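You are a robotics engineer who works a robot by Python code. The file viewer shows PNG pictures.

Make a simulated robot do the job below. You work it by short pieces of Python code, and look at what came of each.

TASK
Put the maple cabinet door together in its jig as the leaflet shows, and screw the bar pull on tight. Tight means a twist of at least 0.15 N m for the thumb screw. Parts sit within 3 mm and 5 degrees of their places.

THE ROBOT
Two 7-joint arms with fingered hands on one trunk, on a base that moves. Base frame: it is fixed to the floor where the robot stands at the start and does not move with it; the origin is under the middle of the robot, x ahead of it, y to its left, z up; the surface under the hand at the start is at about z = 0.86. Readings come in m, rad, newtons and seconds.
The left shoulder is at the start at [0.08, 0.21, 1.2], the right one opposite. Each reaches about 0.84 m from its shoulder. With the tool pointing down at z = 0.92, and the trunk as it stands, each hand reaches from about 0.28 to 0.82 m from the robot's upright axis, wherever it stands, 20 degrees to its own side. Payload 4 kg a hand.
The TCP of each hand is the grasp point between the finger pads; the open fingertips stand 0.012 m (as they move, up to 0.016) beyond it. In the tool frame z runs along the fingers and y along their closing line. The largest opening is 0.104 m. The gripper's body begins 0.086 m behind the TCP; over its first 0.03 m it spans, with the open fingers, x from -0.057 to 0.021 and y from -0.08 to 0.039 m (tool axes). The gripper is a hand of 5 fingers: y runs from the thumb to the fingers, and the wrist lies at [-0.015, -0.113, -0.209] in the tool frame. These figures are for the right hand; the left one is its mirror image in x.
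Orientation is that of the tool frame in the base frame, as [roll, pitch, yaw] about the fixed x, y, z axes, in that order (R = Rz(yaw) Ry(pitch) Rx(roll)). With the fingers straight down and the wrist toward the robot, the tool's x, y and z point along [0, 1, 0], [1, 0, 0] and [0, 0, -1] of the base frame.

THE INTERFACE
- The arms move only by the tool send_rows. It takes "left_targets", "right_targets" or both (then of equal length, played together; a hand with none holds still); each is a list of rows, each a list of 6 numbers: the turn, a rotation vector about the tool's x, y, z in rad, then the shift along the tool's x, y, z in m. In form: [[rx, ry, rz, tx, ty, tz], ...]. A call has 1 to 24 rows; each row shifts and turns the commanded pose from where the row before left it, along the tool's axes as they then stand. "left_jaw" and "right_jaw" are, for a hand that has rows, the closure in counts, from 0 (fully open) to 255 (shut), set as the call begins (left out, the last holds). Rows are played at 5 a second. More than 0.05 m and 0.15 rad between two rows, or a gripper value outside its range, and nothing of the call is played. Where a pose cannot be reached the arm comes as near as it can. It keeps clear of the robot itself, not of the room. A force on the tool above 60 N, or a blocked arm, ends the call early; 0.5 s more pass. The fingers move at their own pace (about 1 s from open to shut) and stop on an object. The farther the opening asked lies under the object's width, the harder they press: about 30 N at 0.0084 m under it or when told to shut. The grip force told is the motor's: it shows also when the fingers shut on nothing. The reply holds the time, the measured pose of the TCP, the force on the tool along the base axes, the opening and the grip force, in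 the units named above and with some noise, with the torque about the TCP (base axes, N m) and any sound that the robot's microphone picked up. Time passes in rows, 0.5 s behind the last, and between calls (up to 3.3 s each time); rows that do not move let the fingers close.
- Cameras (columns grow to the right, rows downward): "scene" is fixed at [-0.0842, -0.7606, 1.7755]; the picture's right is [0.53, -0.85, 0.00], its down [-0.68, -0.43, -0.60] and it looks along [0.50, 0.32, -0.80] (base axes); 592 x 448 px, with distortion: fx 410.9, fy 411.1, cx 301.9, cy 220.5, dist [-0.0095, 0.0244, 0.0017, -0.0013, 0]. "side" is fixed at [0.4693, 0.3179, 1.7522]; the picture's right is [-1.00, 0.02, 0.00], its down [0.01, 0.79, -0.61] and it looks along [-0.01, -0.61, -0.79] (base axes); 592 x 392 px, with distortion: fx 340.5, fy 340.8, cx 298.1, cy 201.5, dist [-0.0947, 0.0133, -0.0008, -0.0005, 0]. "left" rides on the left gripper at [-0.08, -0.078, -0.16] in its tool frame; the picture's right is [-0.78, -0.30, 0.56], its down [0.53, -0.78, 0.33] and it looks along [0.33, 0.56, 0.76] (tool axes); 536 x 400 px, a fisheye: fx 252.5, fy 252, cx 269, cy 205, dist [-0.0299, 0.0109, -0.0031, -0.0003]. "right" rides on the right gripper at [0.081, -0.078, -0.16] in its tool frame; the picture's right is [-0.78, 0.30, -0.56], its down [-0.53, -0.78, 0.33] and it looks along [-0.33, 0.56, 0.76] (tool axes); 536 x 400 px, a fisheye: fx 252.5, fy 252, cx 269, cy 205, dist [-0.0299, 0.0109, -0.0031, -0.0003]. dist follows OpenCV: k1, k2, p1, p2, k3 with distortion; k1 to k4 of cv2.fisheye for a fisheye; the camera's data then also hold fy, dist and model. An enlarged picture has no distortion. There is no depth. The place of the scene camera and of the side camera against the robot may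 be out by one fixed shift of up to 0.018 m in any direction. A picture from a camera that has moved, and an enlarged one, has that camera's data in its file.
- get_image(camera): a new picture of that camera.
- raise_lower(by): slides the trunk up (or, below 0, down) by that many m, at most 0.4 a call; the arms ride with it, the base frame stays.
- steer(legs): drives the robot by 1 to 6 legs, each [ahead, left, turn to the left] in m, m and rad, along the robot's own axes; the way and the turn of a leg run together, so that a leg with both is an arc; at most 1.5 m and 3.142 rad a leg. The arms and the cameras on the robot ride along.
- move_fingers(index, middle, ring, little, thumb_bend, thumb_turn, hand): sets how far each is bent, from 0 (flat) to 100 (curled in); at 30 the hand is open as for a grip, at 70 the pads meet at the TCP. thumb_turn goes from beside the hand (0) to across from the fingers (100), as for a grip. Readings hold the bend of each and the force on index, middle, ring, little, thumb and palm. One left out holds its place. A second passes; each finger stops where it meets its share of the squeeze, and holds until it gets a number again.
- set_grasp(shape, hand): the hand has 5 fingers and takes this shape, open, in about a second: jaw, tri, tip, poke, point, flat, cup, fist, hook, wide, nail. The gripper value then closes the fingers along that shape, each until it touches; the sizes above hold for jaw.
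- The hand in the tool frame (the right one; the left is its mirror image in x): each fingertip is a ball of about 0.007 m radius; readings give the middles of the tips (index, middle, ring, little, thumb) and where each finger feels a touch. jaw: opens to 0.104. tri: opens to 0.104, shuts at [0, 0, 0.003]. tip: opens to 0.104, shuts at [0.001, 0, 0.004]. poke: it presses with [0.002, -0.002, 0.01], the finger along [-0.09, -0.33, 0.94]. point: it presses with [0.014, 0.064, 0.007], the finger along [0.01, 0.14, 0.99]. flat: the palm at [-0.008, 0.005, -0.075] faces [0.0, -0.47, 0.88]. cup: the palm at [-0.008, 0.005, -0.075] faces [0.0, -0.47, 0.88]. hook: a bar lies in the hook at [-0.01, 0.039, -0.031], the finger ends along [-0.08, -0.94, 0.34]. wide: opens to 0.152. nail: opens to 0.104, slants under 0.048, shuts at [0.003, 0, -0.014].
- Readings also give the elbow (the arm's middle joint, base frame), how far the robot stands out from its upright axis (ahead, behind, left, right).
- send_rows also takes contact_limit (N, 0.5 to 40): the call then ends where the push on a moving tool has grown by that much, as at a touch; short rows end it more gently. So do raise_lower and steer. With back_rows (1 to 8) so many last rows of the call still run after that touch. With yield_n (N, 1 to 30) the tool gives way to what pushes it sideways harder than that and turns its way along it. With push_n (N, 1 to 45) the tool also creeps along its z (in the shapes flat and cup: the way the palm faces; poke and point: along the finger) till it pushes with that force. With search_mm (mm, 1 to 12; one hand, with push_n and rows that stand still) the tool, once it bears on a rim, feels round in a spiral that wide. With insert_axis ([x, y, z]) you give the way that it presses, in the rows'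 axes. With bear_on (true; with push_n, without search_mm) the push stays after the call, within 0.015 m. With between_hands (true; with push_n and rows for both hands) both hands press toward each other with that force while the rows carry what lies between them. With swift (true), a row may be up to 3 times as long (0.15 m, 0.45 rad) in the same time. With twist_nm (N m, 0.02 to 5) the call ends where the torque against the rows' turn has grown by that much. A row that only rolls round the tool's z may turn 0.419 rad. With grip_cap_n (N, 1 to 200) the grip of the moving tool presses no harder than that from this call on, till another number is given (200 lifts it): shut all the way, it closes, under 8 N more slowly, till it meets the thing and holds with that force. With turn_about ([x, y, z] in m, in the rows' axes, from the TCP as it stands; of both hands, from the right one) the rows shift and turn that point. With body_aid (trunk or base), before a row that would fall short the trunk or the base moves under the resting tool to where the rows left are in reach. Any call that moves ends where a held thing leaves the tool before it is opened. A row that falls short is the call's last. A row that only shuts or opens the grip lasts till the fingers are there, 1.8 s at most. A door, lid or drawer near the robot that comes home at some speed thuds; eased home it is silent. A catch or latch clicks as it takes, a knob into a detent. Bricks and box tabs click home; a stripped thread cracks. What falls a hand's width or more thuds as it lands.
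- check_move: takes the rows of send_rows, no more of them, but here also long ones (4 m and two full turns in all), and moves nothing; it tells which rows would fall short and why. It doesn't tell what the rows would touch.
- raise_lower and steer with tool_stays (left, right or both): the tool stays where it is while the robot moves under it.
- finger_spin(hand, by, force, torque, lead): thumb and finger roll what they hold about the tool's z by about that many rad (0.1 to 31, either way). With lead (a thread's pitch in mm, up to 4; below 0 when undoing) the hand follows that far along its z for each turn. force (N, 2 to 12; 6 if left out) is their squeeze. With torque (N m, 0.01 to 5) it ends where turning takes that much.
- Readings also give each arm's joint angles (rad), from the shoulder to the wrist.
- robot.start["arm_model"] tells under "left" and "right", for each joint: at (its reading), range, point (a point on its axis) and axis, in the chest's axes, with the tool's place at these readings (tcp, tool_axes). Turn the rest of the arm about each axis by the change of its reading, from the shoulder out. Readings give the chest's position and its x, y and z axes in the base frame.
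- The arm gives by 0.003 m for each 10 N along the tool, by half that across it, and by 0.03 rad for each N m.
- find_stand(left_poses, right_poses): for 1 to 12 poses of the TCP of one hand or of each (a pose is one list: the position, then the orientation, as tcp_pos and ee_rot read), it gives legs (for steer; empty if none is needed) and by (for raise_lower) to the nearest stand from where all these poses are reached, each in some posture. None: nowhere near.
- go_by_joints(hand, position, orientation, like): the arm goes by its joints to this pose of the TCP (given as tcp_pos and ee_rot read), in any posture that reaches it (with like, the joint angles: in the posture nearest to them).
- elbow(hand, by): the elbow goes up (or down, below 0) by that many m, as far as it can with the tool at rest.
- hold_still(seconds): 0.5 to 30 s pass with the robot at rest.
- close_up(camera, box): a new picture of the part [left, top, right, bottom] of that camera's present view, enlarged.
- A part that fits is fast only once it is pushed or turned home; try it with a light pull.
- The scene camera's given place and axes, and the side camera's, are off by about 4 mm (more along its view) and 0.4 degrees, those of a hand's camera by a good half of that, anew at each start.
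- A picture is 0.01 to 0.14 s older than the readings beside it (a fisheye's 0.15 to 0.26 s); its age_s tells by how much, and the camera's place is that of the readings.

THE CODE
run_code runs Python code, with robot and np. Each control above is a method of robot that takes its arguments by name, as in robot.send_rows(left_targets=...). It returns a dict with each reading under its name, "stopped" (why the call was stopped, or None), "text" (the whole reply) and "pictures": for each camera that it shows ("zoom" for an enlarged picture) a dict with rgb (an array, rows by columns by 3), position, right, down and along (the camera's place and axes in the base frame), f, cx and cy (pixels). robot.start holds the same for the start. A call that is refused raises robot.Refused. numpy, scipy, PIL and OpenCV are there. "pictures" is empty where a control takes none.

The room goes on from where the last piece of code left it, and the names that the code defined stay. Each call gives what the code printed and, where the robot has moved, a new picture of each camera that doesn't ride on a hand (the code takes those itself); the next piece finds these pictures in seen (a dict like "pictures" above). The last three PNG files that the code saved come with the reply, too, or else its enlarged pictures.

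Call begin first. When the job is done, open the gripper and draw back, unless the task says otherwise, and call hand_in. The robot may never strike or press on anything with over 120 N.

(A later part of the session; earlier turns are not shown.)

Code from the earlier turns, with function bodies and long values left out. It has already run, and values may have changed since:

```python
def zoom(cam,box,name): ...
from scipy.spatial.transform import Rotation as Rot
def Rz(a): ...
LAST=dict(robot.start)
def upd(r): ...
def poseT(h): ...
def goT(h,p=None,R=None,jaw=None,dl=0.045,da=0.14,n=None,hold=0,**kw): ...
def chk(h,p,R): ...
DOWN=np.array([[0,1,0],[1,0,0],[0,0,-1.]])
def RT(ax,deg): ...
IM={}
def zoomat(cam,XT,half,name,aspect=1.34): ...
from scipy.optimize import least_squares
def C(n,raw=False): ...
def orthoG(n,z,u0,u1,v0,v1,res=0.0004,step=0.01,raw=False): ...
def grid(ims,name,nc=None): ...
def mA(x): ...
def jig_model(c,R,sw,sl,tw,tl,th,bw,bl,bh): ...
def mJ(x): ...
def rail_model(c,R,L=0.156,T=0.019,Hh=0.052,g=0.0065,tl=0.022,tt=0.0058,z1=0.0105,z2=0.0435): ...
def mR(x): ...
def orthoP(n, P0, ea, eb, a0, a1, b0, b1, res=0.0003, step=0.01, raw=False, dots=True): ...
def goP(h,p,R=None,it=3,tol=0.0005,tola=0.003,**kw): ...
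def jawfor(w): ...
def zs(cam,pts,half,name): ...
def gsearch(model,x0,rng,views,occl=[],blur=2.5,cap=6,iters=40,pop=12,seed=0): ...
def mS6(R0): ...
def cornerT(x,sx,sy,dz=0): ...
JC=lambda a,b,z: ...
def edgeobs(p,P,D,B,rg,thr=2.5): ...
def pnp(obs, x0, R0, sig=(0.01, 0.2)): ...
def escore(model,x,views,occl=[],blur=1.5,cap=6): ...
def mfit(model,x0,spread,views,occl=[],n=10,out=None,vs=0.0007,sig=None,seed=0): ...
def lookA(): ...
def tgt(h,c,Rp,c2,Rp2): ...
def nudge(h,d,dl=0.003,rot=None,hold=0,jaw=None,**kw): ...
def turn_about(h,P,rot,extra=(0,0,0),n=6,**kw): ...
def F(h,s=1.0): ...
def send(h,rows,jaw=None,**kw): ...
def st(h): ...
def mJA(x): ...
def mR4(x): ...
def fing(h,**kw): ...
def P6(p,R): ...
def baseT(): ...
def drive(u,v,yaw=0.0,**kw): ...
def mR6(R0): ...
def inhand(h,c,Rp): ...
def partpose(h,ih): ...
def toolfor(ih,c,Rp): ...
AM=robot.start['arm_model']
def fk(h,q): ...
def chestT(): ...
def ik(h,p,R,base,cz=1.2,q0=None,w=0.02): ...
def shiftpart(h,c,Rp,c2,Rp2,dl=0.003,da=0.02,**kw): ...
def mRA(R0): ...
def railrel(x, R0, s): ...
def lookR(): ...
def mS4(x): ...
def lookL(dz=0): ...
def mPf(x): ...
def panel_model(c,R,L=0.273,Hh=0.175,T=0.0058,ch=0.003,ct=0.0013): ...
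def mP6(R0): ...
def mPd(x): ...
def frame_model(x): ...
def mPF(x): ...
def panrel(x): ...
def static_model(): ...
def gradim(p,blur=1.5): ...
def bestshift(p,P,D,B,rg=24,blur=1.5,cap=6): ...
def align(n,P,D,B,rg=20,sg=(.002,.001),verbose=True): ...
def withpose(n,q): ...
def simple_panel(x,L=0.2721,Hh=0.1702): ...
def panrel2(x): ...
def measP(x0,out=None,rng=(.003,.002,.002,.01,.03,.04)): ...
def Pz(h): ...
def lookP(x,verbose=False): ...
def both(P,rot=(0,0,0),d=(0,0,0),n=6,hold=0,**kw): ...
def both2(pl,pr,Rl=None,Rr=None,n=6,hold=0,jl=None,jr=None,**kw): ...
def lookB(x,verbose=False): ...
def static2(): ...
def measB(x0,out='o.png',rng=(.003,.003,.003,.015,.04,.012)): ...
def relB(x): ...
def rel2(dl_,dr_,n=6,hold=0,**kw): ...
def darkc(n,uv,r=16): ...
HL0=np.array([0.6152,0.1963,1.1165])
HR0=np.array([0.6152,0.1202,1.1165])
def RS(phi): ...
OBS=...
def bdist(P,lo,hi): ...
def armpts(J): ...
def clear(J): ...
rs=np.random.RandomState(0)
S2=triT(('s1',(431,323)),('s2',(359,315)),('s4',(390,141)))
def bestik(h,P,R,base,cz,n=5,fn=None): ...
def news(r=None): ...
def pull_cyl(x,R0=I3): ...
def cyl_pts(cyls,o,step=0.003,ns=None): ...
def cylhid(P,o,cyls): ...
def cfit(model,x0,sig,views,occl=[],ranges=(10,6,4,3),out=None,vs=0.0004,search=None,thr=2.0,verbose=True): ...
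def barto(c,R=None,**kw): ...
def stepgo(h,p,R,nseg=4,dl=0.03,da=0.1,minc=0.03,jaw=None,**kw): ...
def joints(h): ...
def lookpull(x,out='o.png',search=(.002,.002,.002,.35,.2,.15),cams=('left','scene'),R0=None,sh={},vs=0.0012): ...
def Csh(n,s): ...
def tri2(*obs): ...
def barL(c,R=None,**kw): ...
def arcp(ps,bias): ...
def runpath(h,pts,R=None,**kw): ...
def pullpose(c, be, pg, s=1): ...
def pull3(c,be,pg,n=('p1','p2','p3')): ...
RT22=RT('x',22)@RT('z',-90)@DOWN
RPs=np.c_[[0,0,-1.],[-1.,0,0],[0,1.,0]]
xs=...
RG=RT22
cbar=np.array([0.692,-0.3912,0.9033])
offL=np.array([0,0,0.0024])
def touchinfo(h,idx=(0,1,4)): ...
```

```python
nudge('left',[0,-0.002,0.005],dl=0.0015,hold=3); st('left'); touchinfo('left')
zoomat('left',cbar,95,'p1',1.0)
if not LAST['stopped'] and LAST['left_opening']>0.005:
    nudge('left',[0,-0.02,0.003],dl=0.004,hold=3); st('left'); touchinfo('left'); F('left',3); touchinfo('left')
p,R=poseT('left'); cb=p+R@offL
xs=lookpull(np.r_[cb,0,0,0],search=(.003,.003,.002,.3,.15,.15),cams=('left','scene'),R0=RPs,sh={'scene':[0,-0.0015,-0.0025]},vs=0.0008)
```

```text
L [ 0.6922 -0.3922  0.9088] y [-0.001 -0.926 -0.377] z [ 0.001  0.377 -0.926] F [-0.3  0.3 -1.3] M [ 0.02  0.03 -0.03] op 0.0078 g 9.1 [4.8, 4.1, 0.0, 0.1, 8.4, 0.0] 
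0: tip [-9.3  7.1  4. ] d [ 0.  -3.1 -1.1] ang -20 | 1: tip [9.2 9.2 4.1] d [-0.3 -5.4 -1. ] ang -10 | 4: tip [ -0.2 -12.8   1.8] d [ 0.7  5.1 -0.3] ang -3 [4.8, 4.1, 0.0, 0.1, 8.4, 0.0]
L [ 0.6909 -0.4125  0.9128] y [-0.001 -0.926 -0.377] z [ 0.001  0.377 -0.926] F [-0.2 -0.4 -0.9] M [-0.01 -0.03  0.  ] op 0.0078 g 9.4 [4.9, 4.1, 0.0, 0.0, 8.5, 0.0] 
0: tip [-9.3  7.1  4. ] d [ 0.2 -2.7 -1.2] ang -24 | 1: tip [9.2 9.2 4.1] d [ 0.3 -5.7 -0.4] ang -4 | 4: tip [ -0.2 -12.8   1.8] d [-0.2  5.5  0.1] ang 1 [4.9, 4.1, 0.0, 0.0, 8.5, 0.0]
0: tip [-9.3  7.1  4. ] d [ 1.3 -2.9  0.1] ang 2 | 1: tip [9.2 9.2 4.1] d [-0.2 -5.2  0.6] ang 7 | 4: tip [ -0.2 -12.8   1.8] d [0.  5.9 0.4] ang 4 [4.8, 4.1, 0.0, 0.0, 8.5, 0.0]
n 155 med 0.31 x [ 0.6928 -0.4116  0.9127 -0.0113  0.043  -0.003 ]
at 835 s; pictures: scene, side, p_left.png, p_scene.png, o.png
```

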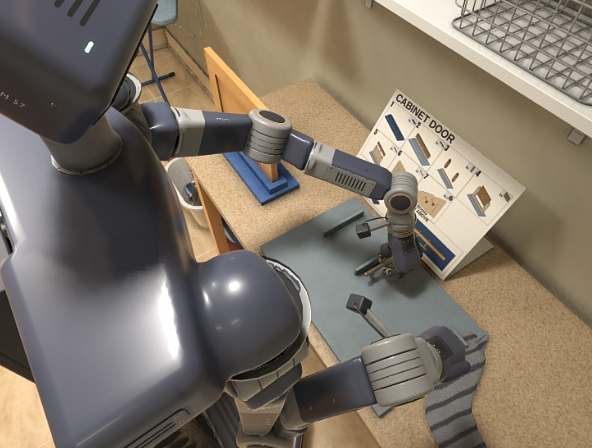

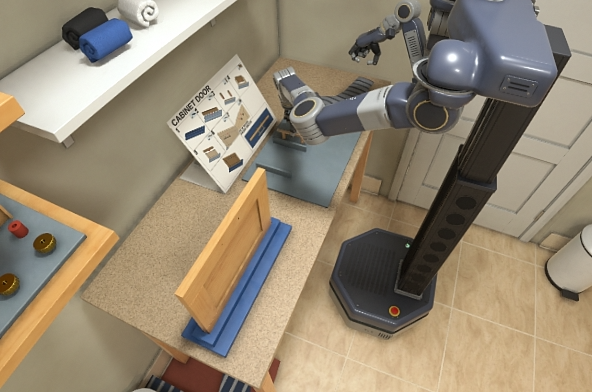

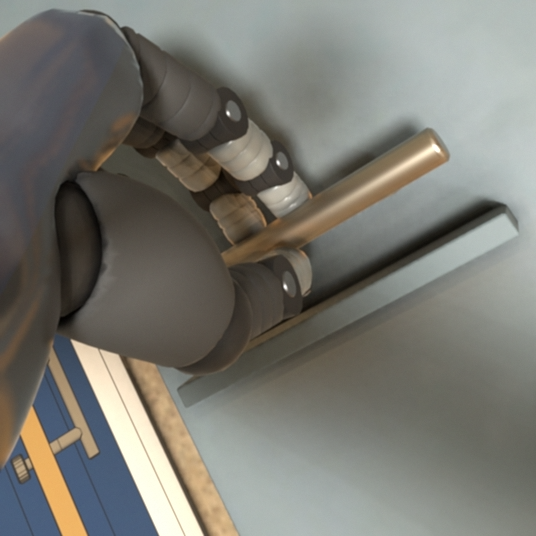

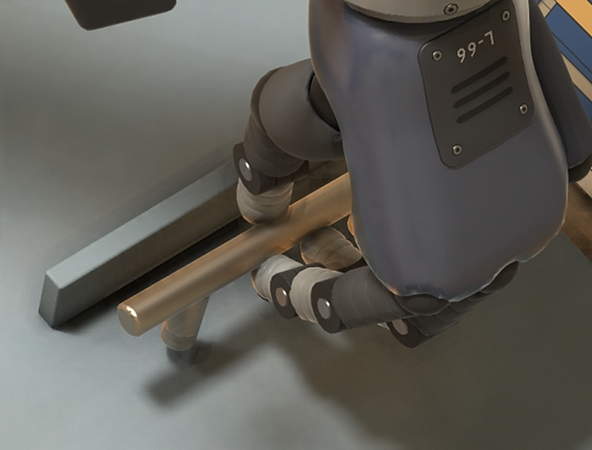

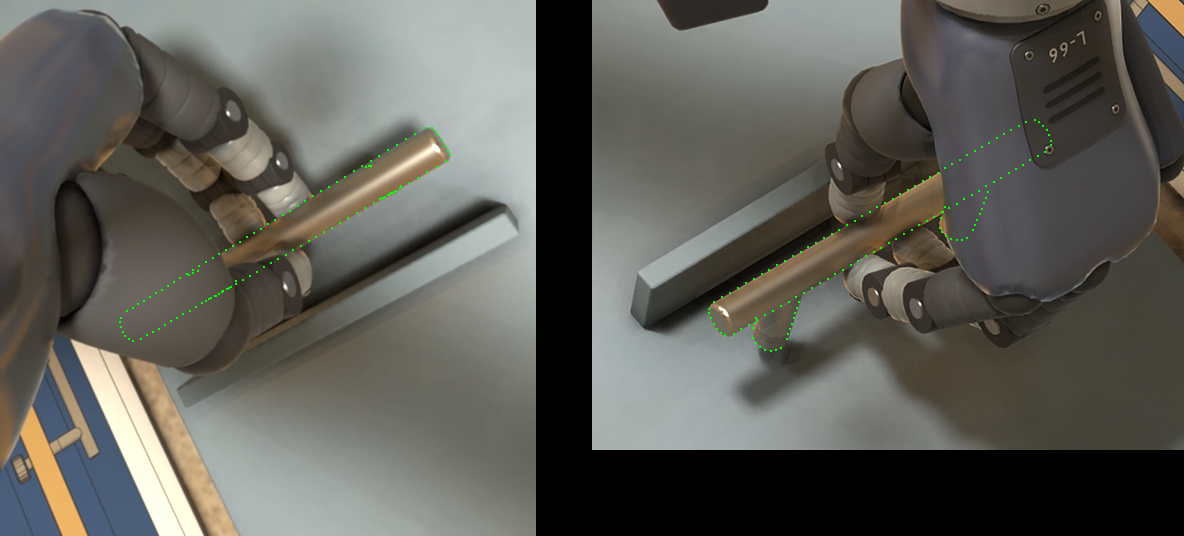

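```python
zoomat('left',cb,70,'p0',1.0)
nudge('left',[0,0,-0.014],dl=0.001,contact_limit=3); st('left'); touchinfo('left')
nudge('left',[0,0,-0.001],hold=4); st('left'); touchinfo('left')
p,R=poseT('left'); zoomat('left',p+R@offL,70,'p1',1.0)
nudge('left',[0,0,0.008],dl=0.002,hold=3); st('left'); touchinfo('left')
p,R=poseT('left'); cb=p+R@offL; zoomat('left',cb,70,'p2',1.0); grid(['p0','p1','p2'],'o2.png')
xs=lookpull(np.r_[cb,0,0,0],search=(.003,.003,.002,.3,.15,.15),cams=('left','scene'),R0=RPs,sh={'scene':[0,-0.0015,-0.0025]},vs=0.0008)
grid(['p0','p1','p2'],'o2.png')
```

```text
>> stopped in row 13 (left hand): the force on the tool changed by as much as was asked; the commanded pose now lies on the row's line, as far along as the tool got
L [ 0.691  -0.4119  0.9048] y [-0.001 -0.926 -0.377] z [ 0.001  0.377 -0.926] F [-0.2 -0.1  0.7] M [-0.01 -0.02  0.01] op 0.0078 g 9.0 [5.0, 4.1, 0.0, 0.0, 9.3, 0.0] STOP
0: tip [-9.   8.5  4.1] d [ 0.3 -5.5 -1.3] ang -13 | 1: tip [8.7 8.1 2.6] d [-0.2 -5.3  1.2] ang 13 | 4: tip [ -0.2 -12.8   1.8] d [-0.2  4.  -0.3] ang -4 [5.0, 4.1, 0.0, 0.0, 9.3, 0.0]
L [ 0.6908 -0.4118  0.904 ] y [-0.001 -0.926 -0.377] z [ 0.001  0.377 -0.926] F [ 0.5 -0.8  1.8] M [-0.03 -0.01  0.01] op 0.0078 g 9.4 [4.6, 4.3, 0.0, 0.0, 9.2, 0.0] 
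0: tip [-9.   8.5  4.1] d [ 0. -6. -1.] ang -9 | 1: tip [8.7 8.1 2.6] d [ 0.6 -4.7  0.2] ang 2 | 4: tip [ -0.2 -12.8   1.8] d [0.4 3.9 0. ] ang 0 [4.6, 4.3, 0.0, 0.0, 9.2, 0.0]
L [ 0.6903 -0.412   0.9114] y [-0.001 -0.926 -0.377] z [ 0.001  0.377 -0.926] F [ 0.3  0.8 -1. ] M [-0.01  0.   -0.03] op 0.0078 g 9.2 [4.8, 4.3, 0.0, 0.1, 8.5, 0.1] 
0: tip [-9.   8.5  4.1] d [ 0.1 -5.2 -0.8] ang -9 | 1: tip [8.3 9.5 3.6] d [ 1.1 -6.5  1. ] ang 9 | 4: tip [ -0.2 -12.8   1.8] d [-0.1  4.5  0.6] ang 8 [4.8, 4.3, 0.0, 0.1, 8.5, 0.1]
n 156 med 0.29 x [ 0.6922 -0.4112  0.9112 -0.0203  0.0443  0.0037]
at 840 s; pictures: scene, side, p_scene.png, o.png, o2.png
```

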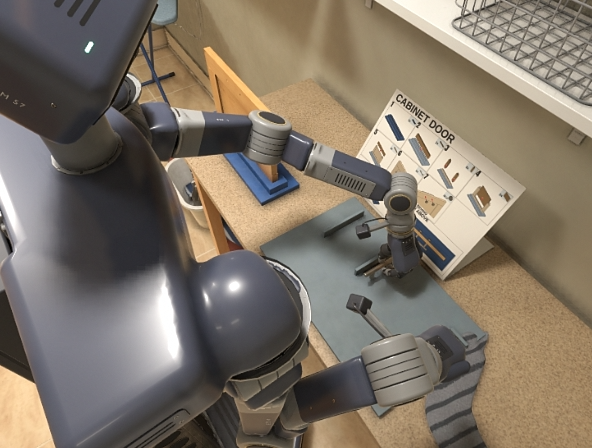

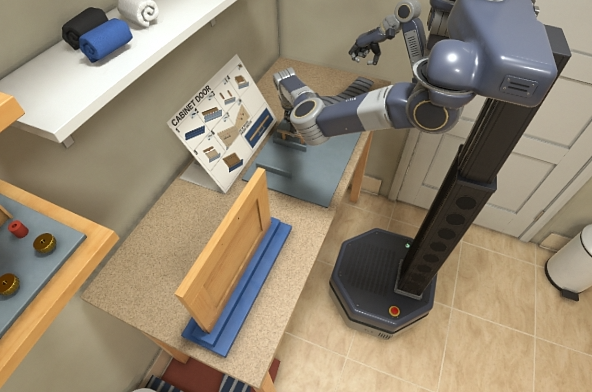

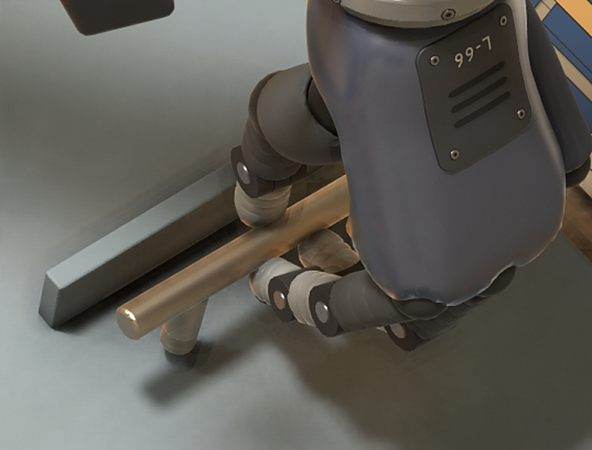

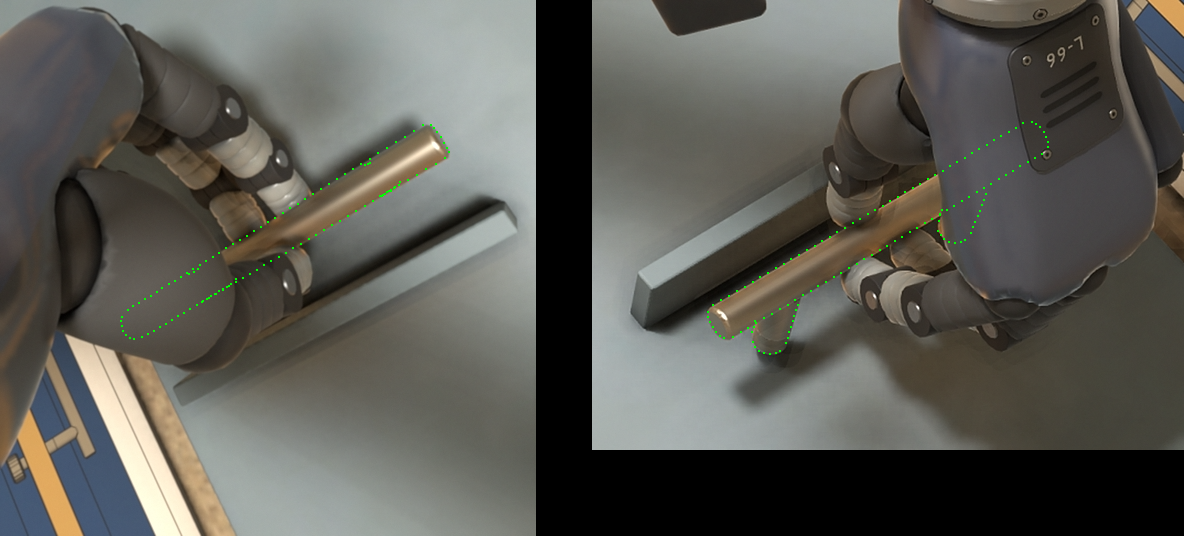

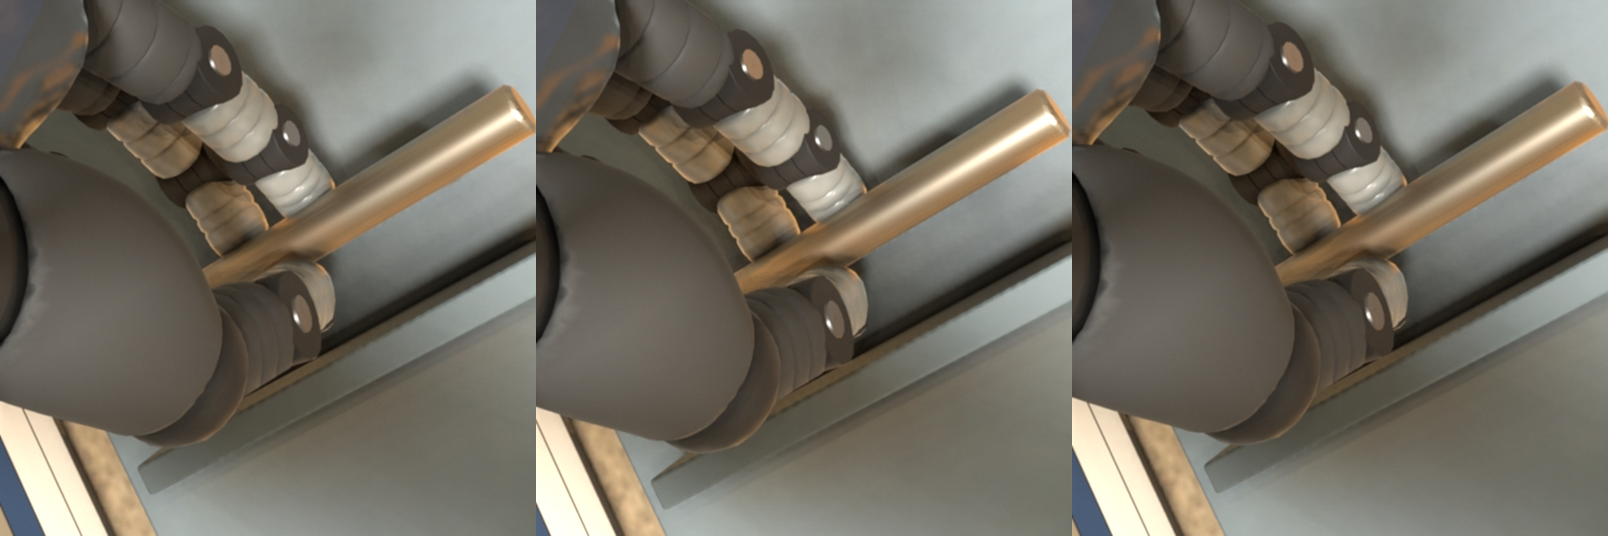

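```python
for c in('scene','side'):
    p=robot.get_image(camera=c)['pictures'][c]; p['cam']=c; IM['f'+c]=p
A_,B_=C('fscene',True),C('fside',True)
print('leaf top left',tri2((A_,(400,90)),(B_,(166,121)))); print('leaf top right',tri2((A_,(526,189)),(B_,(237,55))))
print('leaf bot left',tri2((A_,(344,180)),(B_,(226,193)))); print('bracket foot',tri2((A_,(368,4)),(B_,(67,142))))
zoom('side',[0,0,240,200],'z1'); zoom('scene',[300,0,592,200],'z2')
```

```text
leaf top left (array([ 0.9615, -0.0971,  1.1215]), array([0.4, 0.4]))
leaf top right (array([ 0.9575, -0.5086,  1.1199]), array([2.4, 2.4]))
leaf bot left (array([ 0.8038, -0.0967,  0.8615]), array([1.5, 1.5]))
bracket foot (array([1.0336, 0.1514, 1.2268]), array([0.6, 0.6]))
at 840 s; pictures: z1.png, z2.png
```

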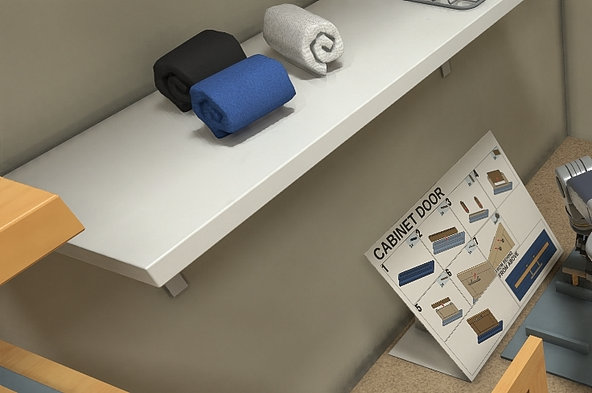

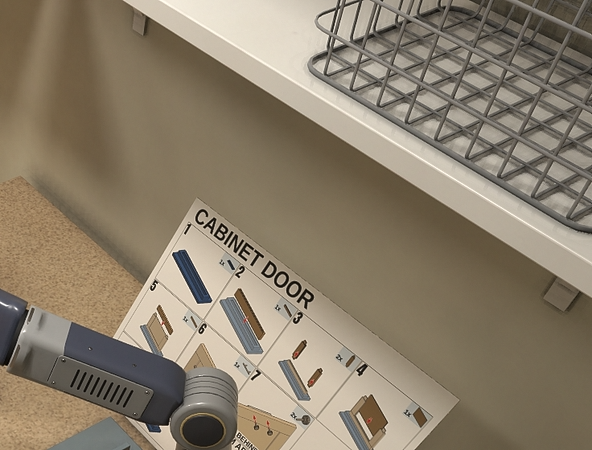

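```python
OBS.pop('leaf'); OBS.pop('brk')
for k,t in enumerate(np.linspace(0,1,7)[:-1]):
    OBS['leaf%d'%k]=([0.80+0.158*t,-0.52,0.86],[1.03,-0.097,0.862+0.26*(t+1/6)])
    OBS['brk%d'%k]=([0.82+0.21*t,0.135,1.385-0.165*(t+1/6)],[1.04,0.168,1.41])
def sweep(h,P,R,base,cz,n=24):
    lo,hi=np.array(AM[h]['range']).T; out=[]
    for k in range(n):
        q,e,m,J=ik(h,P,R,base,cz,q0=lo+(hi-lo)*(0.1+0.8*rs.rand(7)),w=0.0)
        if e<0.003: out.append((q,m,J,clear(J)))
    return out
RLF=RT('y',-68)@DOWN; pLF=np.array([0.5966-0.0324-0.002,0.158,1.118])
for base in [(0.25,-0.05,0.6),(0.27,-0.1,0.8),(0.27,-0.15,1.0),(0.24,-0.05,0.9)]:
  for cz in(1.36,1.43):
    s=''
    for phi in(20,45):
      for P in (HR0+[0.012,0,0],HL0+[0.055,0,0]):
        o=sweep('right',P,RS(phi),base,cz,12)
        if not o: s+=' none |'; continue
        w=min(o,key=lambda t:t[3][0]); b=max(o,key=lambda t:t[1]); s+=' m%.2f c%.3f worst %.3f %s|'%(b[1],b[3][0],w[3][0],w[3][1])
    q,e,m,J=bestik('left',pLF,RLF,base,cz,3); print(base,cz,s,' L e%.3f m%.2f'%(e,m))
```

```text
(0.25, -0.05, 0.6) 1.36  m0.41 c0.083 worst -0.012 shelf| m0.25 c0.092 worst -0.038 door| m0.35 c0.108 worst -0.008 shelf| m0.30 c0.054 worst -0.013 door|  L e0.000 m0.60
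(0.25, -0.05, 0.6) 1.43  m0.29 c0.079 worst -0.012 shelf| m0.13 c0.043 worst 0.040 door| m0.11 c0.051 worst -0.031 shelf| m0.31 c0.053 worst 0.007 shelf|  L e0.000 m0.66
(0.27, -0.1, 0.8) 1.36  m0.53 c0.076 worst 0.027 door| m0.41 c0.086 worst -0.034 door| m0.51 c0.098 worst -0.027 shelf| m0.27 c0.054 worst -0.045 shelf|  L e0.000 m0.65
(0.27, -0.1, 0.8) 1.43  m0.36 c0.087 worst -0.058 shelf| m0.39 c0.090 worst -0.010 shelf| m0.35 c0.109 worst -0.039 shelf| m0.45 c0.054 worst 0.015 door|  L e0.000 m0.79
(0.27, -0.15, 1.0) 1.36  m0.22 c0.075 worst 0.024 door| m0.37 c0.075 worst -0.028 shelf| m0.19 c0.083 worst -0.067 shelf| m0.35 c0.054 worst -0.006 door|  L e0.000 m0.84
(0.27, -0.15, 1.0) 1.43  m0.03 c-0.062 worst -0.062 shelf| m0.26 c0.042 worst 0.001 door| m0.57 c0.044 worst -0.070 shelf| m0.51 c0.042 worst 0.001 door|  L e0.000 m1.02
(0.24, -0.05, 0.9) 1.36  m0.27 c-0.009 worst -0.009 shelf| m0.09 c-0.001 worst -0.024 door| m0.35 c0.108 worst -0.047 shelf| m0.27 c0.054 worst -0.037 shelf|  L e0.000 m0.65
(0.24, -0.05, 0.9) 1.43  m0.32 c0.071 worst 0.015 door| m0.16 c0.024 worst -0.022 shelf| m0.24 c-0.004 worst -0.051 shelf| m0.11 c0.025 worst -0.009 door|  L e0.000 m0.91
at 840 s; pictures: none, as the robot has not moved
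```

```python
nudge('left',[0,0,0.05],dl=0.006); touchinfo('left')
Rt=Rz(-0.65)@RLF
print(chk('left',[0.535,-0.32,1.05],Rt)['text'])
ok=stepgo('left',[0.535,-0.32,1.05],Rt,5,dl=0.012,da=0.05); st('left'); touchinfo('left')
p,R=poseT('left'); zoomat('left',p+R@offL,95,'p2',1.0)
```

```text
0: tip [-9.   8.5  4.1] d [-0.1 -5.1 -1.2] ang -13 | 1: tip [8.3 9.5 3.6] d [ 0.  -6.6  0.4] ang 3 | 4: tip [ -0.2 -12.8   1.8] d [0.4 4.1 0.5] ang 7 [4.7, 4.3, 0.0, 0.1, 8.5, 0.0]
every row is in reach
left fingertips at the last pose, as now bent (base frame): [[0.35, -0.522, 1.057], [0.366, -0.514, 1.058], [0.347, -0.445, 1.07], [0.355, -0.436, 1.069], [0.354, -0.509, 1.039]]
l tcp [ 0.66  -0.394  0.979] elbow [ 0.481 -0.041  1.183] wrist [ 0.633 -0.299  1.198] clear 0.051 door
l tcp [ 0.629 -0.375  0.996] elbow [0.375 0.008 1.126] wrist [ 0.554 -0.229  1.173] clear 0.099 door
l tcp [ 0.599 -0.356  1.013] elbow [0.272 0.035 1.116] wrist [ 0.48  -0.181  1.13 ] clear 0.140 door
l tcp [ 0.565 -0.338  1.032] elbow [0.264 0.088 1.166] wrist [ 0.412 -0.159  1.078] clear 0.154 table
  >> left hand out of reach, approached as far as the arm can: row 3 (row 3: joint 3 at its end (1 is at the shoulder); short by 0.005 m and 0.052 rad)
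l tcp [ 0.558 -0.334  1.037] elbow [0.267 0.092 1.171] wrist [ 0.399 -0.157  1.067] clear 0.144 table
L [ 0.5579 -0.3336  1.0369] y [ 0.355 -0.465  0.811] z [ 0.621 -0.531 -0.577] F [-0.4  0.  -1.3] M [ 0.01  0.03 -0.01] op 0.0078 g 9.0 [4.5, 3.6, 0.0, 0.0, 9.0, 0.1] 
0: tip [-9.   8.5  4.1] d [-0.2 -5.3 -0.8] ang -9 | 1: tip [9.6 8.1 3.9] d [-0.9 -4.3 -0.8] ang -11 | 4: tip [ -0.2 -12.8   1.8] d [0.  4.1 0.6] ang 8 [4.5, 3.6, 0.0, 0.0, 9.0, 0.1]
at 852 s; pictures: scene, side, p2.png
```

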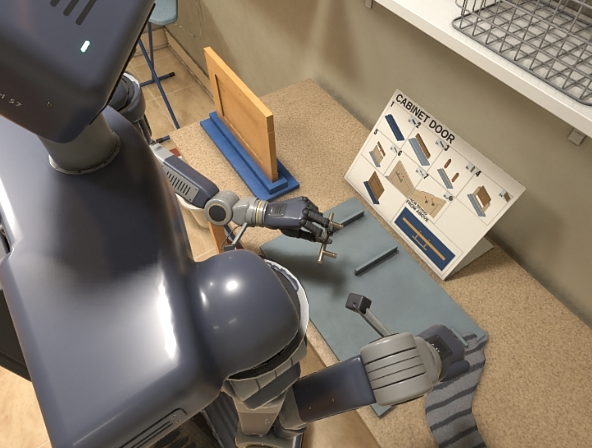

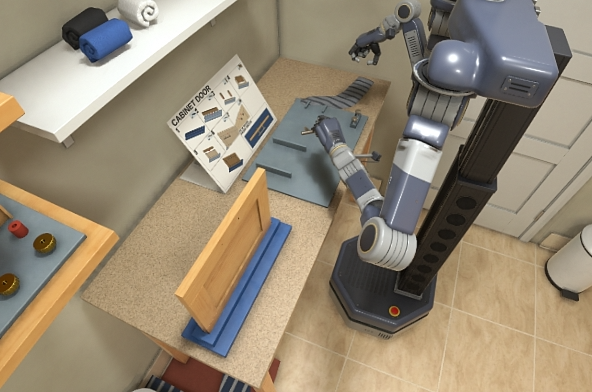

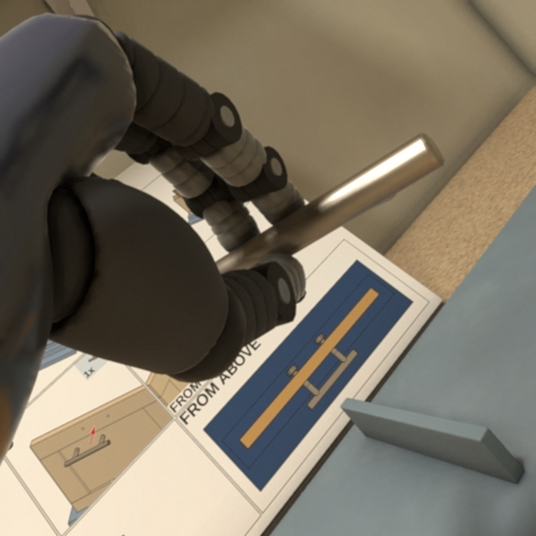

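```python
print(LAST['left_joint angles'],np.array(AM['left']['range']).tolist())
bs=(0.26,-0.07,0.7)
o=sweep('left',pLF,RLF,bs,1.358,30)
for q,m,J,c in sorted(o,key=lambda t:(np.sign(t[0][5]),t[0][0])): print(q.round(2),'m %.2f'%m,'elbow(base)',(Rz(bs[2]).T@(J[3]-[bs[0],bs[1],1.358])).round(2))
J=joints('left'); b=baseT(); print('now',(Rz(b[2]).T@(J[3]-[b[0],b[1],1.358])).round(2))
```

```text
[1.429, 0.852, -2.564, 1.874, 1.042, 0.518, -0.623] [[-1.8675, 1.8675], [-1.15192, 2.16421], [-2.56563, 2.56563], [0.03491, 2.56563], [-2.86234, 2.86234], [-2.00713, 2.00713], [-3.00197, 3.00197]]
[-1.63 -0.67  0.55  1.95 -2.08 -0.61  2.41] m 0.24 elbow(base) [ 0.08  0.41 -0.22]
[-0.24 -0.48 -0.14  1.95  2.34 -0.49 -2.38] m 0.52 elbow(base) [-0.07  0.25 -0.26]
[-0.18 -0.49 -0.17  1.95  2.29 -0.51 -2.35] m 0.57 elbow(base) [-0.08  0.24 -0.26]
[-0.13 -0.49 -0.2   1.95  2.25 -0.52 -2.32] m 0.61 elbow(base) [-0.08  0.24 -0.26]
[ 0.29 -0.56 -0.42  1.95  1.94 -0.72 -2.12] m 0.59 elbow(base) [-0.09  0.17 -0.24]
[ 0.43 -0.6  -0.48  1.95  1.85 -0.8  -2.08] m 0.56 elbow(base) [-0.09  0.14 -0.24]
[ 0.87  1.   -2.54  1.95 -1.56 -1.17  2.23] m 0.03 elbow(base) [ 0.24  0.42 -0.15]
[ 0.91 -0.79 -0.61  1.95  1.57 -1.15 -2.02] m 0.37 elbow(base) [-0.07  0.04 -0.2 ]
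[ 1.03 -0.85 -0.62  1.95  1.5  -1.26 -2.03] m 0.31 elbow(base) [-0.05  0.02 -0.19]
[-1.87  0.98  2.54  1.95 -1.79  1.49  1.08] m 0.00 elbow(base) [-0.01 -0.03 -0.15]
[-1.41 -0.6   0.48  1.95  0.81  0.49 -0.56] m 0.46 elbow(base) [ 0.04  0.39 -0.24]
[-1.36 -0.58  0.46  1.95  0.75  0.47 -0.51] m 0.51 elbow(base) [ 0.03  0.39 -0.24]
[-1.15 -0.54  0.36  1.95  0.45  0.4  -0.28] m 0.62 elbow(base) [ 0.    0.36 -0.25]
[-1.11 -0.53  0.35  1.95  0.4   0.39 -0.23] m 0.62 elbow(base) [-0.    0.36 -0.25]
[-0.86 -0.49  0.22  1.95 -0.    0.37  0.11] m 0.62 elbow(base) [-0.03  0.33 -0.26]
[-0.6  -0.48  0.07  1.95 -0.39  0.39  0.43] m 0.62 elbow(base) [-0.05  0.3  -0.26]
[-0.51 -0.47  0.01  1.95 -0.51  0.41  0.53] m 0.62 elbow(base) [-0.06  0.29 -0.26]
[-0.47 -0.47 -0.01  1.95 -0.55  0.42  0.56] m 0.62 elbow(base) [-0.06  0.28 -0.26]
[-0.34 -0.48 -0.09  1.95 -0.7   0.45  0.69] m 0.62 elbow(base) [-0.07  0.26 -0.26]
[-0.01 -0.5  -0.27  1.95 -0.99  0.57  0.9 ] m 0.62 elbow(base) [-0.08  0.22 -0.25]
[ 0.   -0.51 -0.27  1.95 -1.    0.58  0.9 ] m 0.62 elbow(base) [-0.08  0.22 -0.25]
[ 0.75  1.07 -2.56  1.95  1.66  1.29 -0.9 ] m 0.00 elbow(base) [ 0.27  0.4  -0.13]
[ 0.75 -0.71 -0.58  1.95 -1.47  1.02  1.11] m 0.44 elbow(base) [-0.08  0.08 -0.22]
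[ 1.12 -0.89 -0.62  1.95 -1.69  1.34  1.11] m 0.26 elbow(base) [-0.04 -0.   -0.18]
[ 1.17 -0.92 -0.62  1.95 -1.72  1.38  1.1 ] m 0.23 elbow(base) [-0.03 -0.01 -0.17]
now [ 0.1   0.45 -0.19]
at 852 s; pictures: none, as the robot has not moved
```

```python
def family(h,P,R,base,cz,q0,j=2,vals=None):
    Rc=Rz(base[2]); c=np.array([base[0],base[1],cz]); pl=Rc.T@(np.array(P)-c); Rl=Rc.T@R; lo,hi=np.array(AM[h]['range']).T; out=[]; q=np.array(q0,float)
    for val in vals:
        def f(z):
            qq=np.insert(z,j,val); a,b,_,_=fk(h,qq); return np.r_[(a-pl)*10,Rot.from_matrix(b.T@Rl).as_rotvec()*2]
        s=least_squares(f,np.delete(q,j),max_nfev=60); q=np.insert(s.x,j,val); J=c+fk(h,q)[2]@Rc.T
        out.append((q.copy(),np.linalg.norm(s.fun),np.minimum(q-lo,hi-q).min(),J))
    return out
for bs,cz in [((0.26,-0.07,0.7),1.358),((0.26,-0.07,0.7),1.28),((0.27,-0.12,0.85),1.358),((0.27,-0.12,0.85),1.28)]:
    print(bs,cz)
    for q,e,m,J in family('left',pLF,RLF,bs,cz,[0.75,1.07,-2.56,1.95,1.66,1.29,-0.9],2,[-2.5,-2.3,-2.1,-1.9,-1.7]):
        print('  ',q.round(2),'e%.3f m%.2f'%(e,m),J[3].round(2),clear(J))
```

```text
(0.26, -0.07, 0.7) 1.358
   [ 1.1   0.87 -2.5   1.95  1.42  0.91 -0.89] e0.049 m0.07 [0.12 0.37 1.18] (np.float64(0.19057380620252623), 'table')
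   [ 1.23  0.78 -2.3   1.95  1.3   0.49 -0.76] e0.428 m0.27 [0.09 0.34 1.15] (np.float64(0.18802590315426398), 'door')
   [ 1.32  0.66 -2.1   1.97  0.76  0.09 -0.22] e0.723 m0.47 [0.08 0.31 1.13] (np.float64(0.1699357248140329), 'door')
   [ 1.44  0.42 -1.9   1.88  1.9  -0.44 -1.47] e0.928 m0.43 [0.1  0.24 1.09] (np.float64(0.15571424354606322), 'door')
   [ 1.48  0.16 -1.7   1.79  1.73 -0.8  -1.45] e1.041 m0.39 [0.14 0.17 1.06] (np.float64(0.1450951166082906), 'door')
(0.26, -0.07, 0.7) 1.28
   [ 0.57  1.36 -2.5   2.19  1.94  1.46 -0.96] e0.000 m0.07 [0.26 0.43 1.23] (np.float64(0.19004619738611678), 'table')
   [ 1.12  0.92 -2.3   2.2   1.77  0.72 -1.19] e0.135 m0.27 [0.11 0.38 1.11] (np.float64(0.19829417267155475), 'table')
   [ 1.19  0.81 -2.1   2.24  2.22  0.43 -1.61] e0.413 m0.33 [0.1  0.35 1.08] (np.float64(0.19638326592554706), 'door')
   [ 1.23  0.6  -1.9   2.26  3.2   0.38 -2.64] e0.622 m-0.33 [0.1  0.3  1.04] (np.float64(0.18859746622149165), 'door')
   [ 1.26  0.27 -1.7   2.26  3.78  0.63 -3.4 ] e0.748 m-0.92 [0.13 0.21 0.99] (np.float64(0.1849041454083893), 'door')
(0.27, -0.12, 0.85) 1.358
   [ 0.66  1.2  -2.5   1.86  1.65  1.2  -0.67] e0.000 m0.07 [0.17 0.36 1.26] (np.float64(0.19005520844700408), 'table')
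   [ 1.26  0.72 -2.3   1.85  0.91  0.51 -0.38] e0.062 m0.27 [0.04 0.25 1.14] (np.float64(0.190865676938606), 'table')
   [ 1.35  0.57 -2.1   1.8  -0.04  0.34  0.53] e0.354 m0.47 [0.05 0.2  1.11] (np.float64(0.1957073260062811), 'table')
   [ 1.41  0.36 -1.9   1.73 -0.86  0.54  1.25] e0.555 m0.46 [0.08 0.15 1.08] (np.float64(0.1841096399131224), 'door')
   [ 1.43  0.14 -1.7   1.67 -1.2   0.81  1.45] e0.661 m0.43 [0.12 0.1  1.06] (np.float64(0.17652964633946738), 'door')
(0.27, -0.12, 0.85) 1.28
   [ 0.5   1.54 -2.5   2.09  1.94  1.36 -0.68] e0.000 m0.07 [0.22 0.37 1.29] (np.float64(0.19005500512299262), 'table')
   [ 0.82  1.24 -2.3   2.09  1.73  0.94 -0.81] e0.000 m0.27 [0.12 0.36 1.2 ] (np.float64(0.19005162655312208), 'table')
   [ 1.28  0.71 -2.1   2.08  1.29  0.2  -0.72] e0.114 m0.47 [0.04 0.24 1.06] (np.float64(0.19640820417259275), 'table')
   [ 1.33  0.5  -1.9   2.07  1.58 -0.2  -1.05] e0.333 m0.50 [0.06 0.19 1.02] (np.float64(0.202349789960377), 'door')
   [ 1.37  0.21 -1.7   2.04  1.4  -0.59 -1.03] e0.459 m0.50 [0.11 0.12 0.99] (np.float64(0.19544694658569567), 'door')
at 852 s; pictures: none, as the robot has not moved
```

```python
b=baseT(); cz=LAST['chest position'][2]; c=np.array([b[0],b[1],cz]); Rc=Rz(b[2])
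def fkT(h,q):
    b=baseT(); c=np.array([b[0],b[1],LAST['chest position'][2]]); Rc=Rz(b[2]); p,R,J,_=fk(h,np.array(q,float)); return c+Rc@p,Rc@R,c+J@Rc.T
qa=np.array(LAST['left_joint angles'])
qb,e,m,J=ik('left',[0.60,-0.33,1.07],Rz(-0.6)@RLF,b,cz,q0=[-0.9,-0.4,0.2,1.9,0.5,0.4,-0.3],w=0.002); print(qb.round(2),e,m)
for t in np.linspace(0,1,11):
    p,R,J=fkT('left',qa+(qb-qa)*t); print(round(t,1),p.round(3),'z',R[:,2].round(2),'y',R[:,1].round(2),'el',J[3].round(2),'wr',J[5].round(2),'%.3f %s'%clear(J))
```

```text
[-0.76 -0.43  0.27  1.76 -0.21  0.52  0.33] 3.3303940702716376e-05 0.7209569924785806
0.0 [ 0.559 -0.331  1.037] z [ 0.62 -0.53 -0.57] y [ 0.35 -0.46  0.81] el [0.27 0.09 1.17] wr [ 0.4  -0.16  1.07] 0.144 table
0.1 [ 0.595 -0.388  1.129] z [ 0.68 -0.65 -0.35] y [ 0.15 -0.34  0.93] el [0.31 0.06 1.14] wr [ 0.45 -0.2   1.1 ] 0.161 door
0.2 [ 0.608 -0.427  1.214] z [ 0.69 -0.71 -0.13] y [ 0.   -0.18  0.98] el [0.33 0.02 1.11] wr [ 0.47 -0.25  1.13] 0.155 door
0.3 [ 0.612 -0.445  1.28 ] z [ 0.68 -0.73  0.04] y [-0.08 -0.02  1.  ] el [ 0.34 -0.03  1.09] wr [ 0.49 -0.28  1.16] 0.164 table
0.4 [ 0.614 -0.447  1.32 ] z [ 0.69 -0.71  0.15] y [-0.1   0.11  0.99] el [ 0.33 -0.07  1.07] wr [ 0.49 -0.3   1.18] 0.153 table
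0.5 [ 0.62  -0.441  1.328] z [ 0.72 -0.67  0.19] y [-0.06  0.2   0.98] el [ 0.3  -0.11  1.06] wr [ 0.49 -0.31  1.18] 0.157 table
0.6 [ 0.626 -0.432  1.306] z [ 0.75 -0.64  0.16] y [0.   0.24 0.97] el [ 0.27 -0.13  1.06] wr [ 0.48 -0.31  1.16] 0.170 table
0.7 [ 0.627 -0.421  1.259] z [ 0.78 -0.62  0.06] y [0.09 0.21 0.97] el [ 0.23 -0.13  1.06] wr [ 0.46 -0.3   1.13] 0.175 table
0.8 [ 0.622 -0.404  1.196] z [ 0.79 -0.61 -0.07] y [0.18 0.12 0.98] el [ 0.19 -0.12  1.06] wr [ 0.44 -0.28  1.1 ] 0.166 table
0.9 [ 0.61  -0.375  1.129] z [ 0.78 -0.58 -0.23] y [ 0.26 -0.02  0.97] el [ 0.16 -0.09  1.08] wr [ 0.43 -0.24  1.07] 0.140 table
1.0 [ 0.6  -0.33  1.07] z [ 0.77 -0.52 -0.37] y [ 0.31 -0.21  0.93] el [ 0.15 -0.06  1.09] wr [ 0.41 -0.18  1.04] 0.119 table
at 852 s; pictures: none, as the robot has not moved
```

```python
Rm=Rz(-0.5)@RLF
def f(z):
    q=np.array([1.3,0.0,z[0],z[1],z[2],z[3],z[4]]); p,R,J=fkT('left',q); return np.r_[(p[1:]-[-0.33,1.09])*10,Rot.from_matrix(R.T@Rm).as_rotvec()*2]
s=least_squares(f,[-1.5,1.4,0.5,0.5,-0.3]); qs=np.r_[1.3,0,s.x]; pm=fkT('left',qs)[0]; print(qs.round(2),pm,s.cost)
ok=stepgo('left',(pm+poseT('left')[0])/2,poseT('left')[1],1,dl=0.01); print(LAST['left_joint angles'])
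ok=stepgo('left',pm,Rm,2,dl=0.01,da=0.04); print(LAST['left_joint angles']); touchinfo('left')
r=upd(robot.elbow(hand='left',by=-0.2)); news(r); print(LAST['left_joint angles'],joints('left')[3]); st('left')
```

```text
[ 1.3   0.   -1.56  1.52 -0.75  0.42  0.78] [ 0.7324 -0.33    1.09  ] 2.30328072773213e-29
l tcp [ 0.648 -0.334  1.063] elbow [0.32  0.082 1.17 ] wrist [ 0.486 -0.157  1.094] clear 0.113 door
[1.178, 0.862, -2.192, 1.773, 1.11, 0.361, -0.487]
l tcp [ 0.688 -0.331  1.077] elbow [0.317 0.052 1.137] wrist [ 0.505 -0.175  1.079] clear 0.114 door
l tcp [ 0.734 -0.329  1.091] elbow [0.328 0.014 1.112] wrist [ 0.533 -0.201  1.065] clear 0.112 door
[0.99, 0.595, -1.894, 1.527, 1.101, 0.55, -0.532]
0: tip [-9.   8.5  4.1] d [-0.1 -4.6 -1.2] ang -15 | 1: tip [8.9 7.8 2.7] d [-0.2 -4.7  0.8] ang 10 | 4: tip [ -0.2 -12.8   1.8] d [0.1 4.6 0.1] ang 1 [4.5, 3.7, 0.0, 0.0, 9.2, 0.0]
  >> left hand out of reach, approached as far as the arm can: row 1
[1.236, 0.106, -1.6, 1.529, -0.44, 0.361, 0.567] [ 0.2473 -0.1085  1.0575]
L [ 0.7343 -0.3305  1.0904] y [ 0.331 -0.179  0.927] z [ 0.814 -0.443 -0.376] F [-0.   0.5 -0.9] M [ 0.02  0.03 -0.02] op 0.0078 g 8.1 [4.4, 3.7, 0.0, 0.0, 9.0, 0.0]
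at 859 s; pictures: scene, side
```

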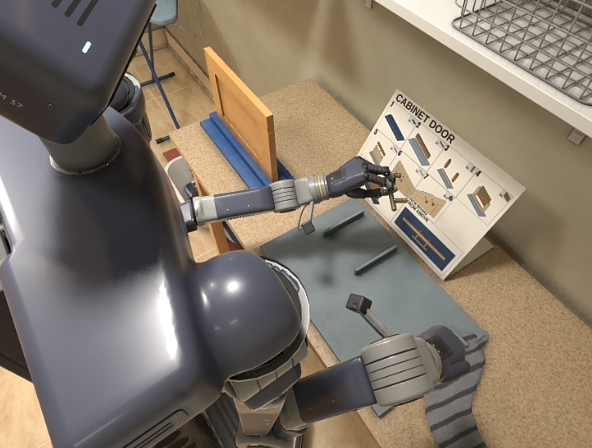

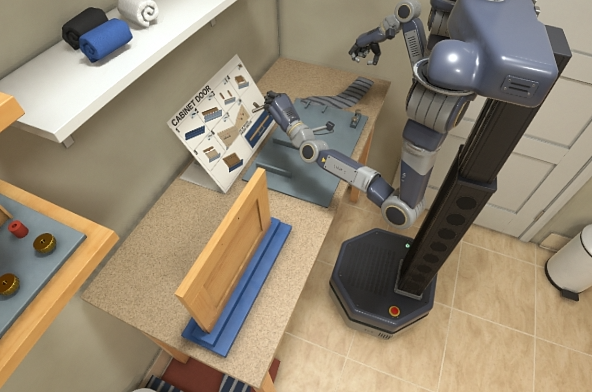

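```python
qa=np.array(LAST['left_joint angles']); pt=poseT('left')[0]+[-0.025,0,0]
o=family('left',pt,Rm,baseT(),LAST['chest position'][2],[-0.7,-0.1,0.35,1.6,-0.6,0.4,0.7],0,[-0.7]); qb=o[0][0]; print(qb.round(2),o[0][1])
for t in np.linspace(0,1,6): print(fkT('left',qa+(qb-qa)*t)[0].round(3))
```

```text
[-0.7  -0.08  0.38  1.6  -0.61  0.39  0.67] 9.921948997329924e-12
[ 0.734 -0.327  1.093]
[ 0.737 -0.338  1.115]
[ 0.733 -0.345  1.121]
[ 0.724 -0.347  1.115]
[ 0.715 -0.342  1.102]
[ 0.709 -0.33   1.09 ]
at 859 s; pictures: none, as the robot has not moved
```

```python
def gj(h,p,R,q):
    a=P6(np.array(p,float),R); r=upd(robot.go_by_joints(hand=h,position=a[:3],orientation=a[3:],like=[float(v) for v in q])); news(r); print(LAST[h+'_joint angles']); st(h); return r
gj('left',pt,Rm,qb); touchinfo('left')
if LAST['left_joint angles'][0]<0:
    ok=stepgo('left',[0.545,-0.32,1.08],Rz(-0.6)@RLF,3,dl=0.012,da=0.04); print(LAST['left_joint angles']); touchinfo('left')
```

```text
[-0.642, -0.082, 0.335, 1.599, -0.63, 0.396, 0.682]
L [ 0.71   -0.3309  1.0891] y [ 0.33  -0.18   0.927] z [ 0.813 -0.445 -0.376] F [ 0.5  0.2 -1.3] M [ 0.03  0.03 -0.01] op 0.0078 g 8.7 [4.2, 3.6, 0.1, 0.0, 9.1, 0.1] 
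0: tip [-9.   8.5  4.1] d [ 0.4 -5.5 -1.2] ang -12 | 1: tip [8.9 7.8 2.7] d [ 0.4 -5.2  0.2] ang 2 | 4: tip [ -0.2 -12.8   1.8] d [0.4 4.1 0.3] ang 4 [4.2, 3.6, 0.1, 0.0, 9.1, 0.1]
l tcp [ 0.655 -0.327  1.087] elbow [ 0.172 -0.099  1.073] wrist [ 0.458 -0.192  1.062] clear 0.137 table
l tcp [ 0.6   -0.324  1.084] elbow [ 0.13  -0.077  1.093] wrist [ 0.41  -0.181  1.057] clear 0.134 table
l tcp [ 0.544 -0.321  1.08 ] elbow [ 0.085 -0.065  1.123] wrist [ 0.357 -0.173  1.054] clear 0.143 table
[-0.494, -0.616, 0.065, 1.883, -0.339, 0.604, 0.375]
0: tip [-9.   8.5  4.1] d [ 0.  -5.7 -1.9] ang -18 | 1: tip [8.9 7.8 2.7] d [ 0.2 -5.   0.1] ang 1 | 4: tip [ -0.2 -12.8   1.8] d [0.8 5.6 0. ] ang 0 [4.3, 3.6, 0.0, 0.1, 9.0, 0.1]
at 867 s; pictures: scene, side
```

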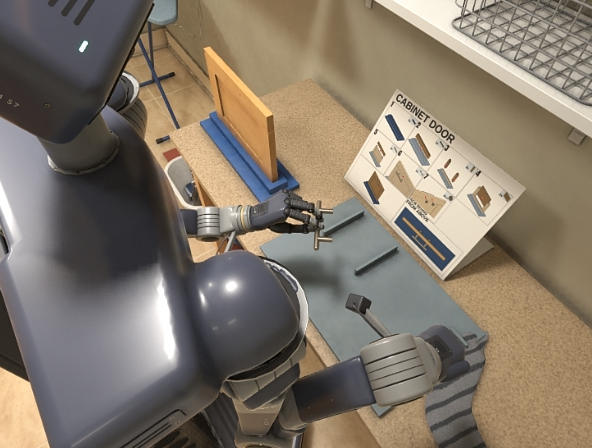

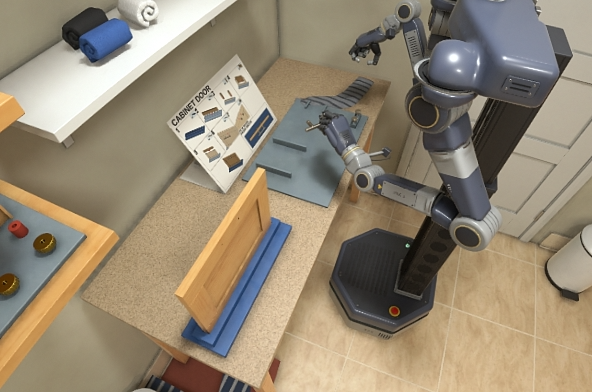

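```python
drive(0.19,-0.36,0.35); touchinfo('left'); drive(0.20,-0.22,0.35); touchinfo('left'); st('left'); st('right'); print(LAST['right_joint angles'],joints('right')[3])
```

```text
base [ 0.1877 -0.3605  0.3469]
0: tip [-9.   8.5  4.1] d [-0.4 -5.1 -1.2] ang -13 | 1: tip [8.9 7.8 2.7] d [ 0.3 -3.6  0.1] ang 2 | 4: tip [ -0.2 -12.8   1.8] d [ 0.5  4.7 -0.1] ang -1 [4.4, 3.7, 0.1, 0.0, 9.0, 0.0]
base [ 0.1969 -0.2184  0.3499]
0: tip [-9.   8.5  4.1] d [-0.4 -5.8 -1.6] ang -15 | 1: tip [8.9 7.8 2.7] d [ 0.4 -4.6  0.4] ang 5 | 4: tip [ -0.2 -12.8   1.8] d [ 0.9  4.9 -0.2] ang -2 [4.3, 3.7, 0.0, 0.0, 9.0, 0.0]
L [ 0.5269 -0.0733  1.0801] y [ 0.362 -0.106  0.926] z [ 0.884 -0.276 -0.377] F [ 0.2 -0.8 -0.8] M [0.   0.02 0.01] op 0.0078 g 8.6 [4.3, 3.7, 0.0, 0.0, 9.0, 0.0] 
R [ 0.604  -0.4044  1.1004] y [0.956 0.295 0.001] z [ 0.003 -0.007 -1.   ] F [-0.4  0.2  0.2] M [-0.02  0.01  0.03] op 0.0247 g 0.0 [0.1, 0.0, 0.0, 0.1, 0.0, 0.0] 
[1.574, 0.117, -0.85, 2.426, 0.489, -1.904, -0.346] [ 0.3349 -0.4132  1.0585]
at 871 s; pictures: scene, side
```

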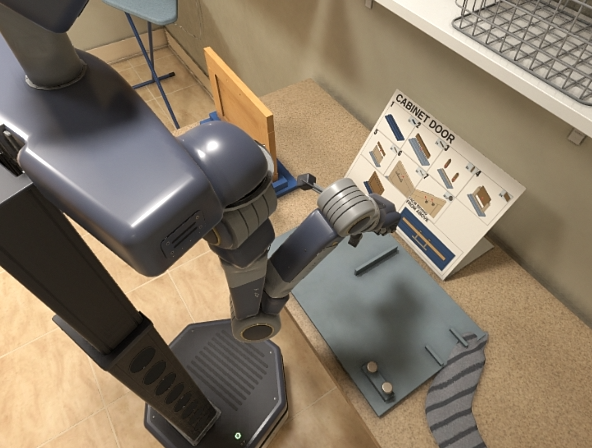

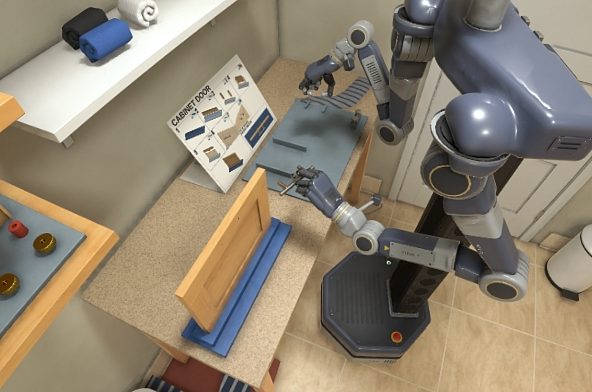

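```python
upd(robot.set_grasp(shape='tip',hand='right'))
ok=stepgo('right',[0.509,-0.6417,1.0],DOWN,3,jaw=150,grip_cap_n=8); print(LAST['right_joint angles'])
goT('right',[0.509,-0.6417,0.95],DOWN,dl=0.012); st('right'); print(LAST['right_fingertips'],LAST['right_opening'])
zoomat('right',S2[0],60,'s1',1.0); zoomat('scene',S2[0],24,'s2',1.0); zoomat('side',S2[0],16,'s3',1.0); grid(['s1','s2','s3'],'o.png')
grid([orthoG(n,0.9135,0.48,0.54,-0.665,-0.575,res=0.0002) for n in('s1','s2','s3')],'o2.png')
```

```text
r tcp [ 0.573 -0.483  1.067] elbow [ 0.327 -0.36   1.058] wrist [ 0.459 -0.52   1.276] clear 0.140 table
r tcp [ 0.539 -0.564  1.034] elbow [ 0.334 -0.37   1.057] wrist [ 0.422 -0.59   1.243] clear 0.136 table
r tcp [ 0.508 -0.641  1.001] elbow [ 0.345 -0.401  1.057] wrist [ 0.39  -0.655  1.211] clear 0.131 table
[1.709, 0.112, 0.033, 1.929, 0.656, -1.841, -1.145]
R [ 0.5084 -0.6422  0.9489] y [ 1.    -0.001 -0.001] z [-0.001  0.    -1.   ] F [ 0.5 -0.3 -0.2] M [ 0.06 -0.03  0.01] op 0.0441 g 0.0 [0.0, 0.1, 0.1, 0.1, 0.1, 0.0] 
[[0.0013, 0.0281, 0.0033], [-0.0086, -0.0043, -0.0475], [-0.0252, -0.0071, -0.055], [-0.0368, -0.0083, -0.062], [-0.0006, -0.0291, 0.0039]] 0.0441
at 878 s; pictures: scene, side, s3.png, o.png, o2.png
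```

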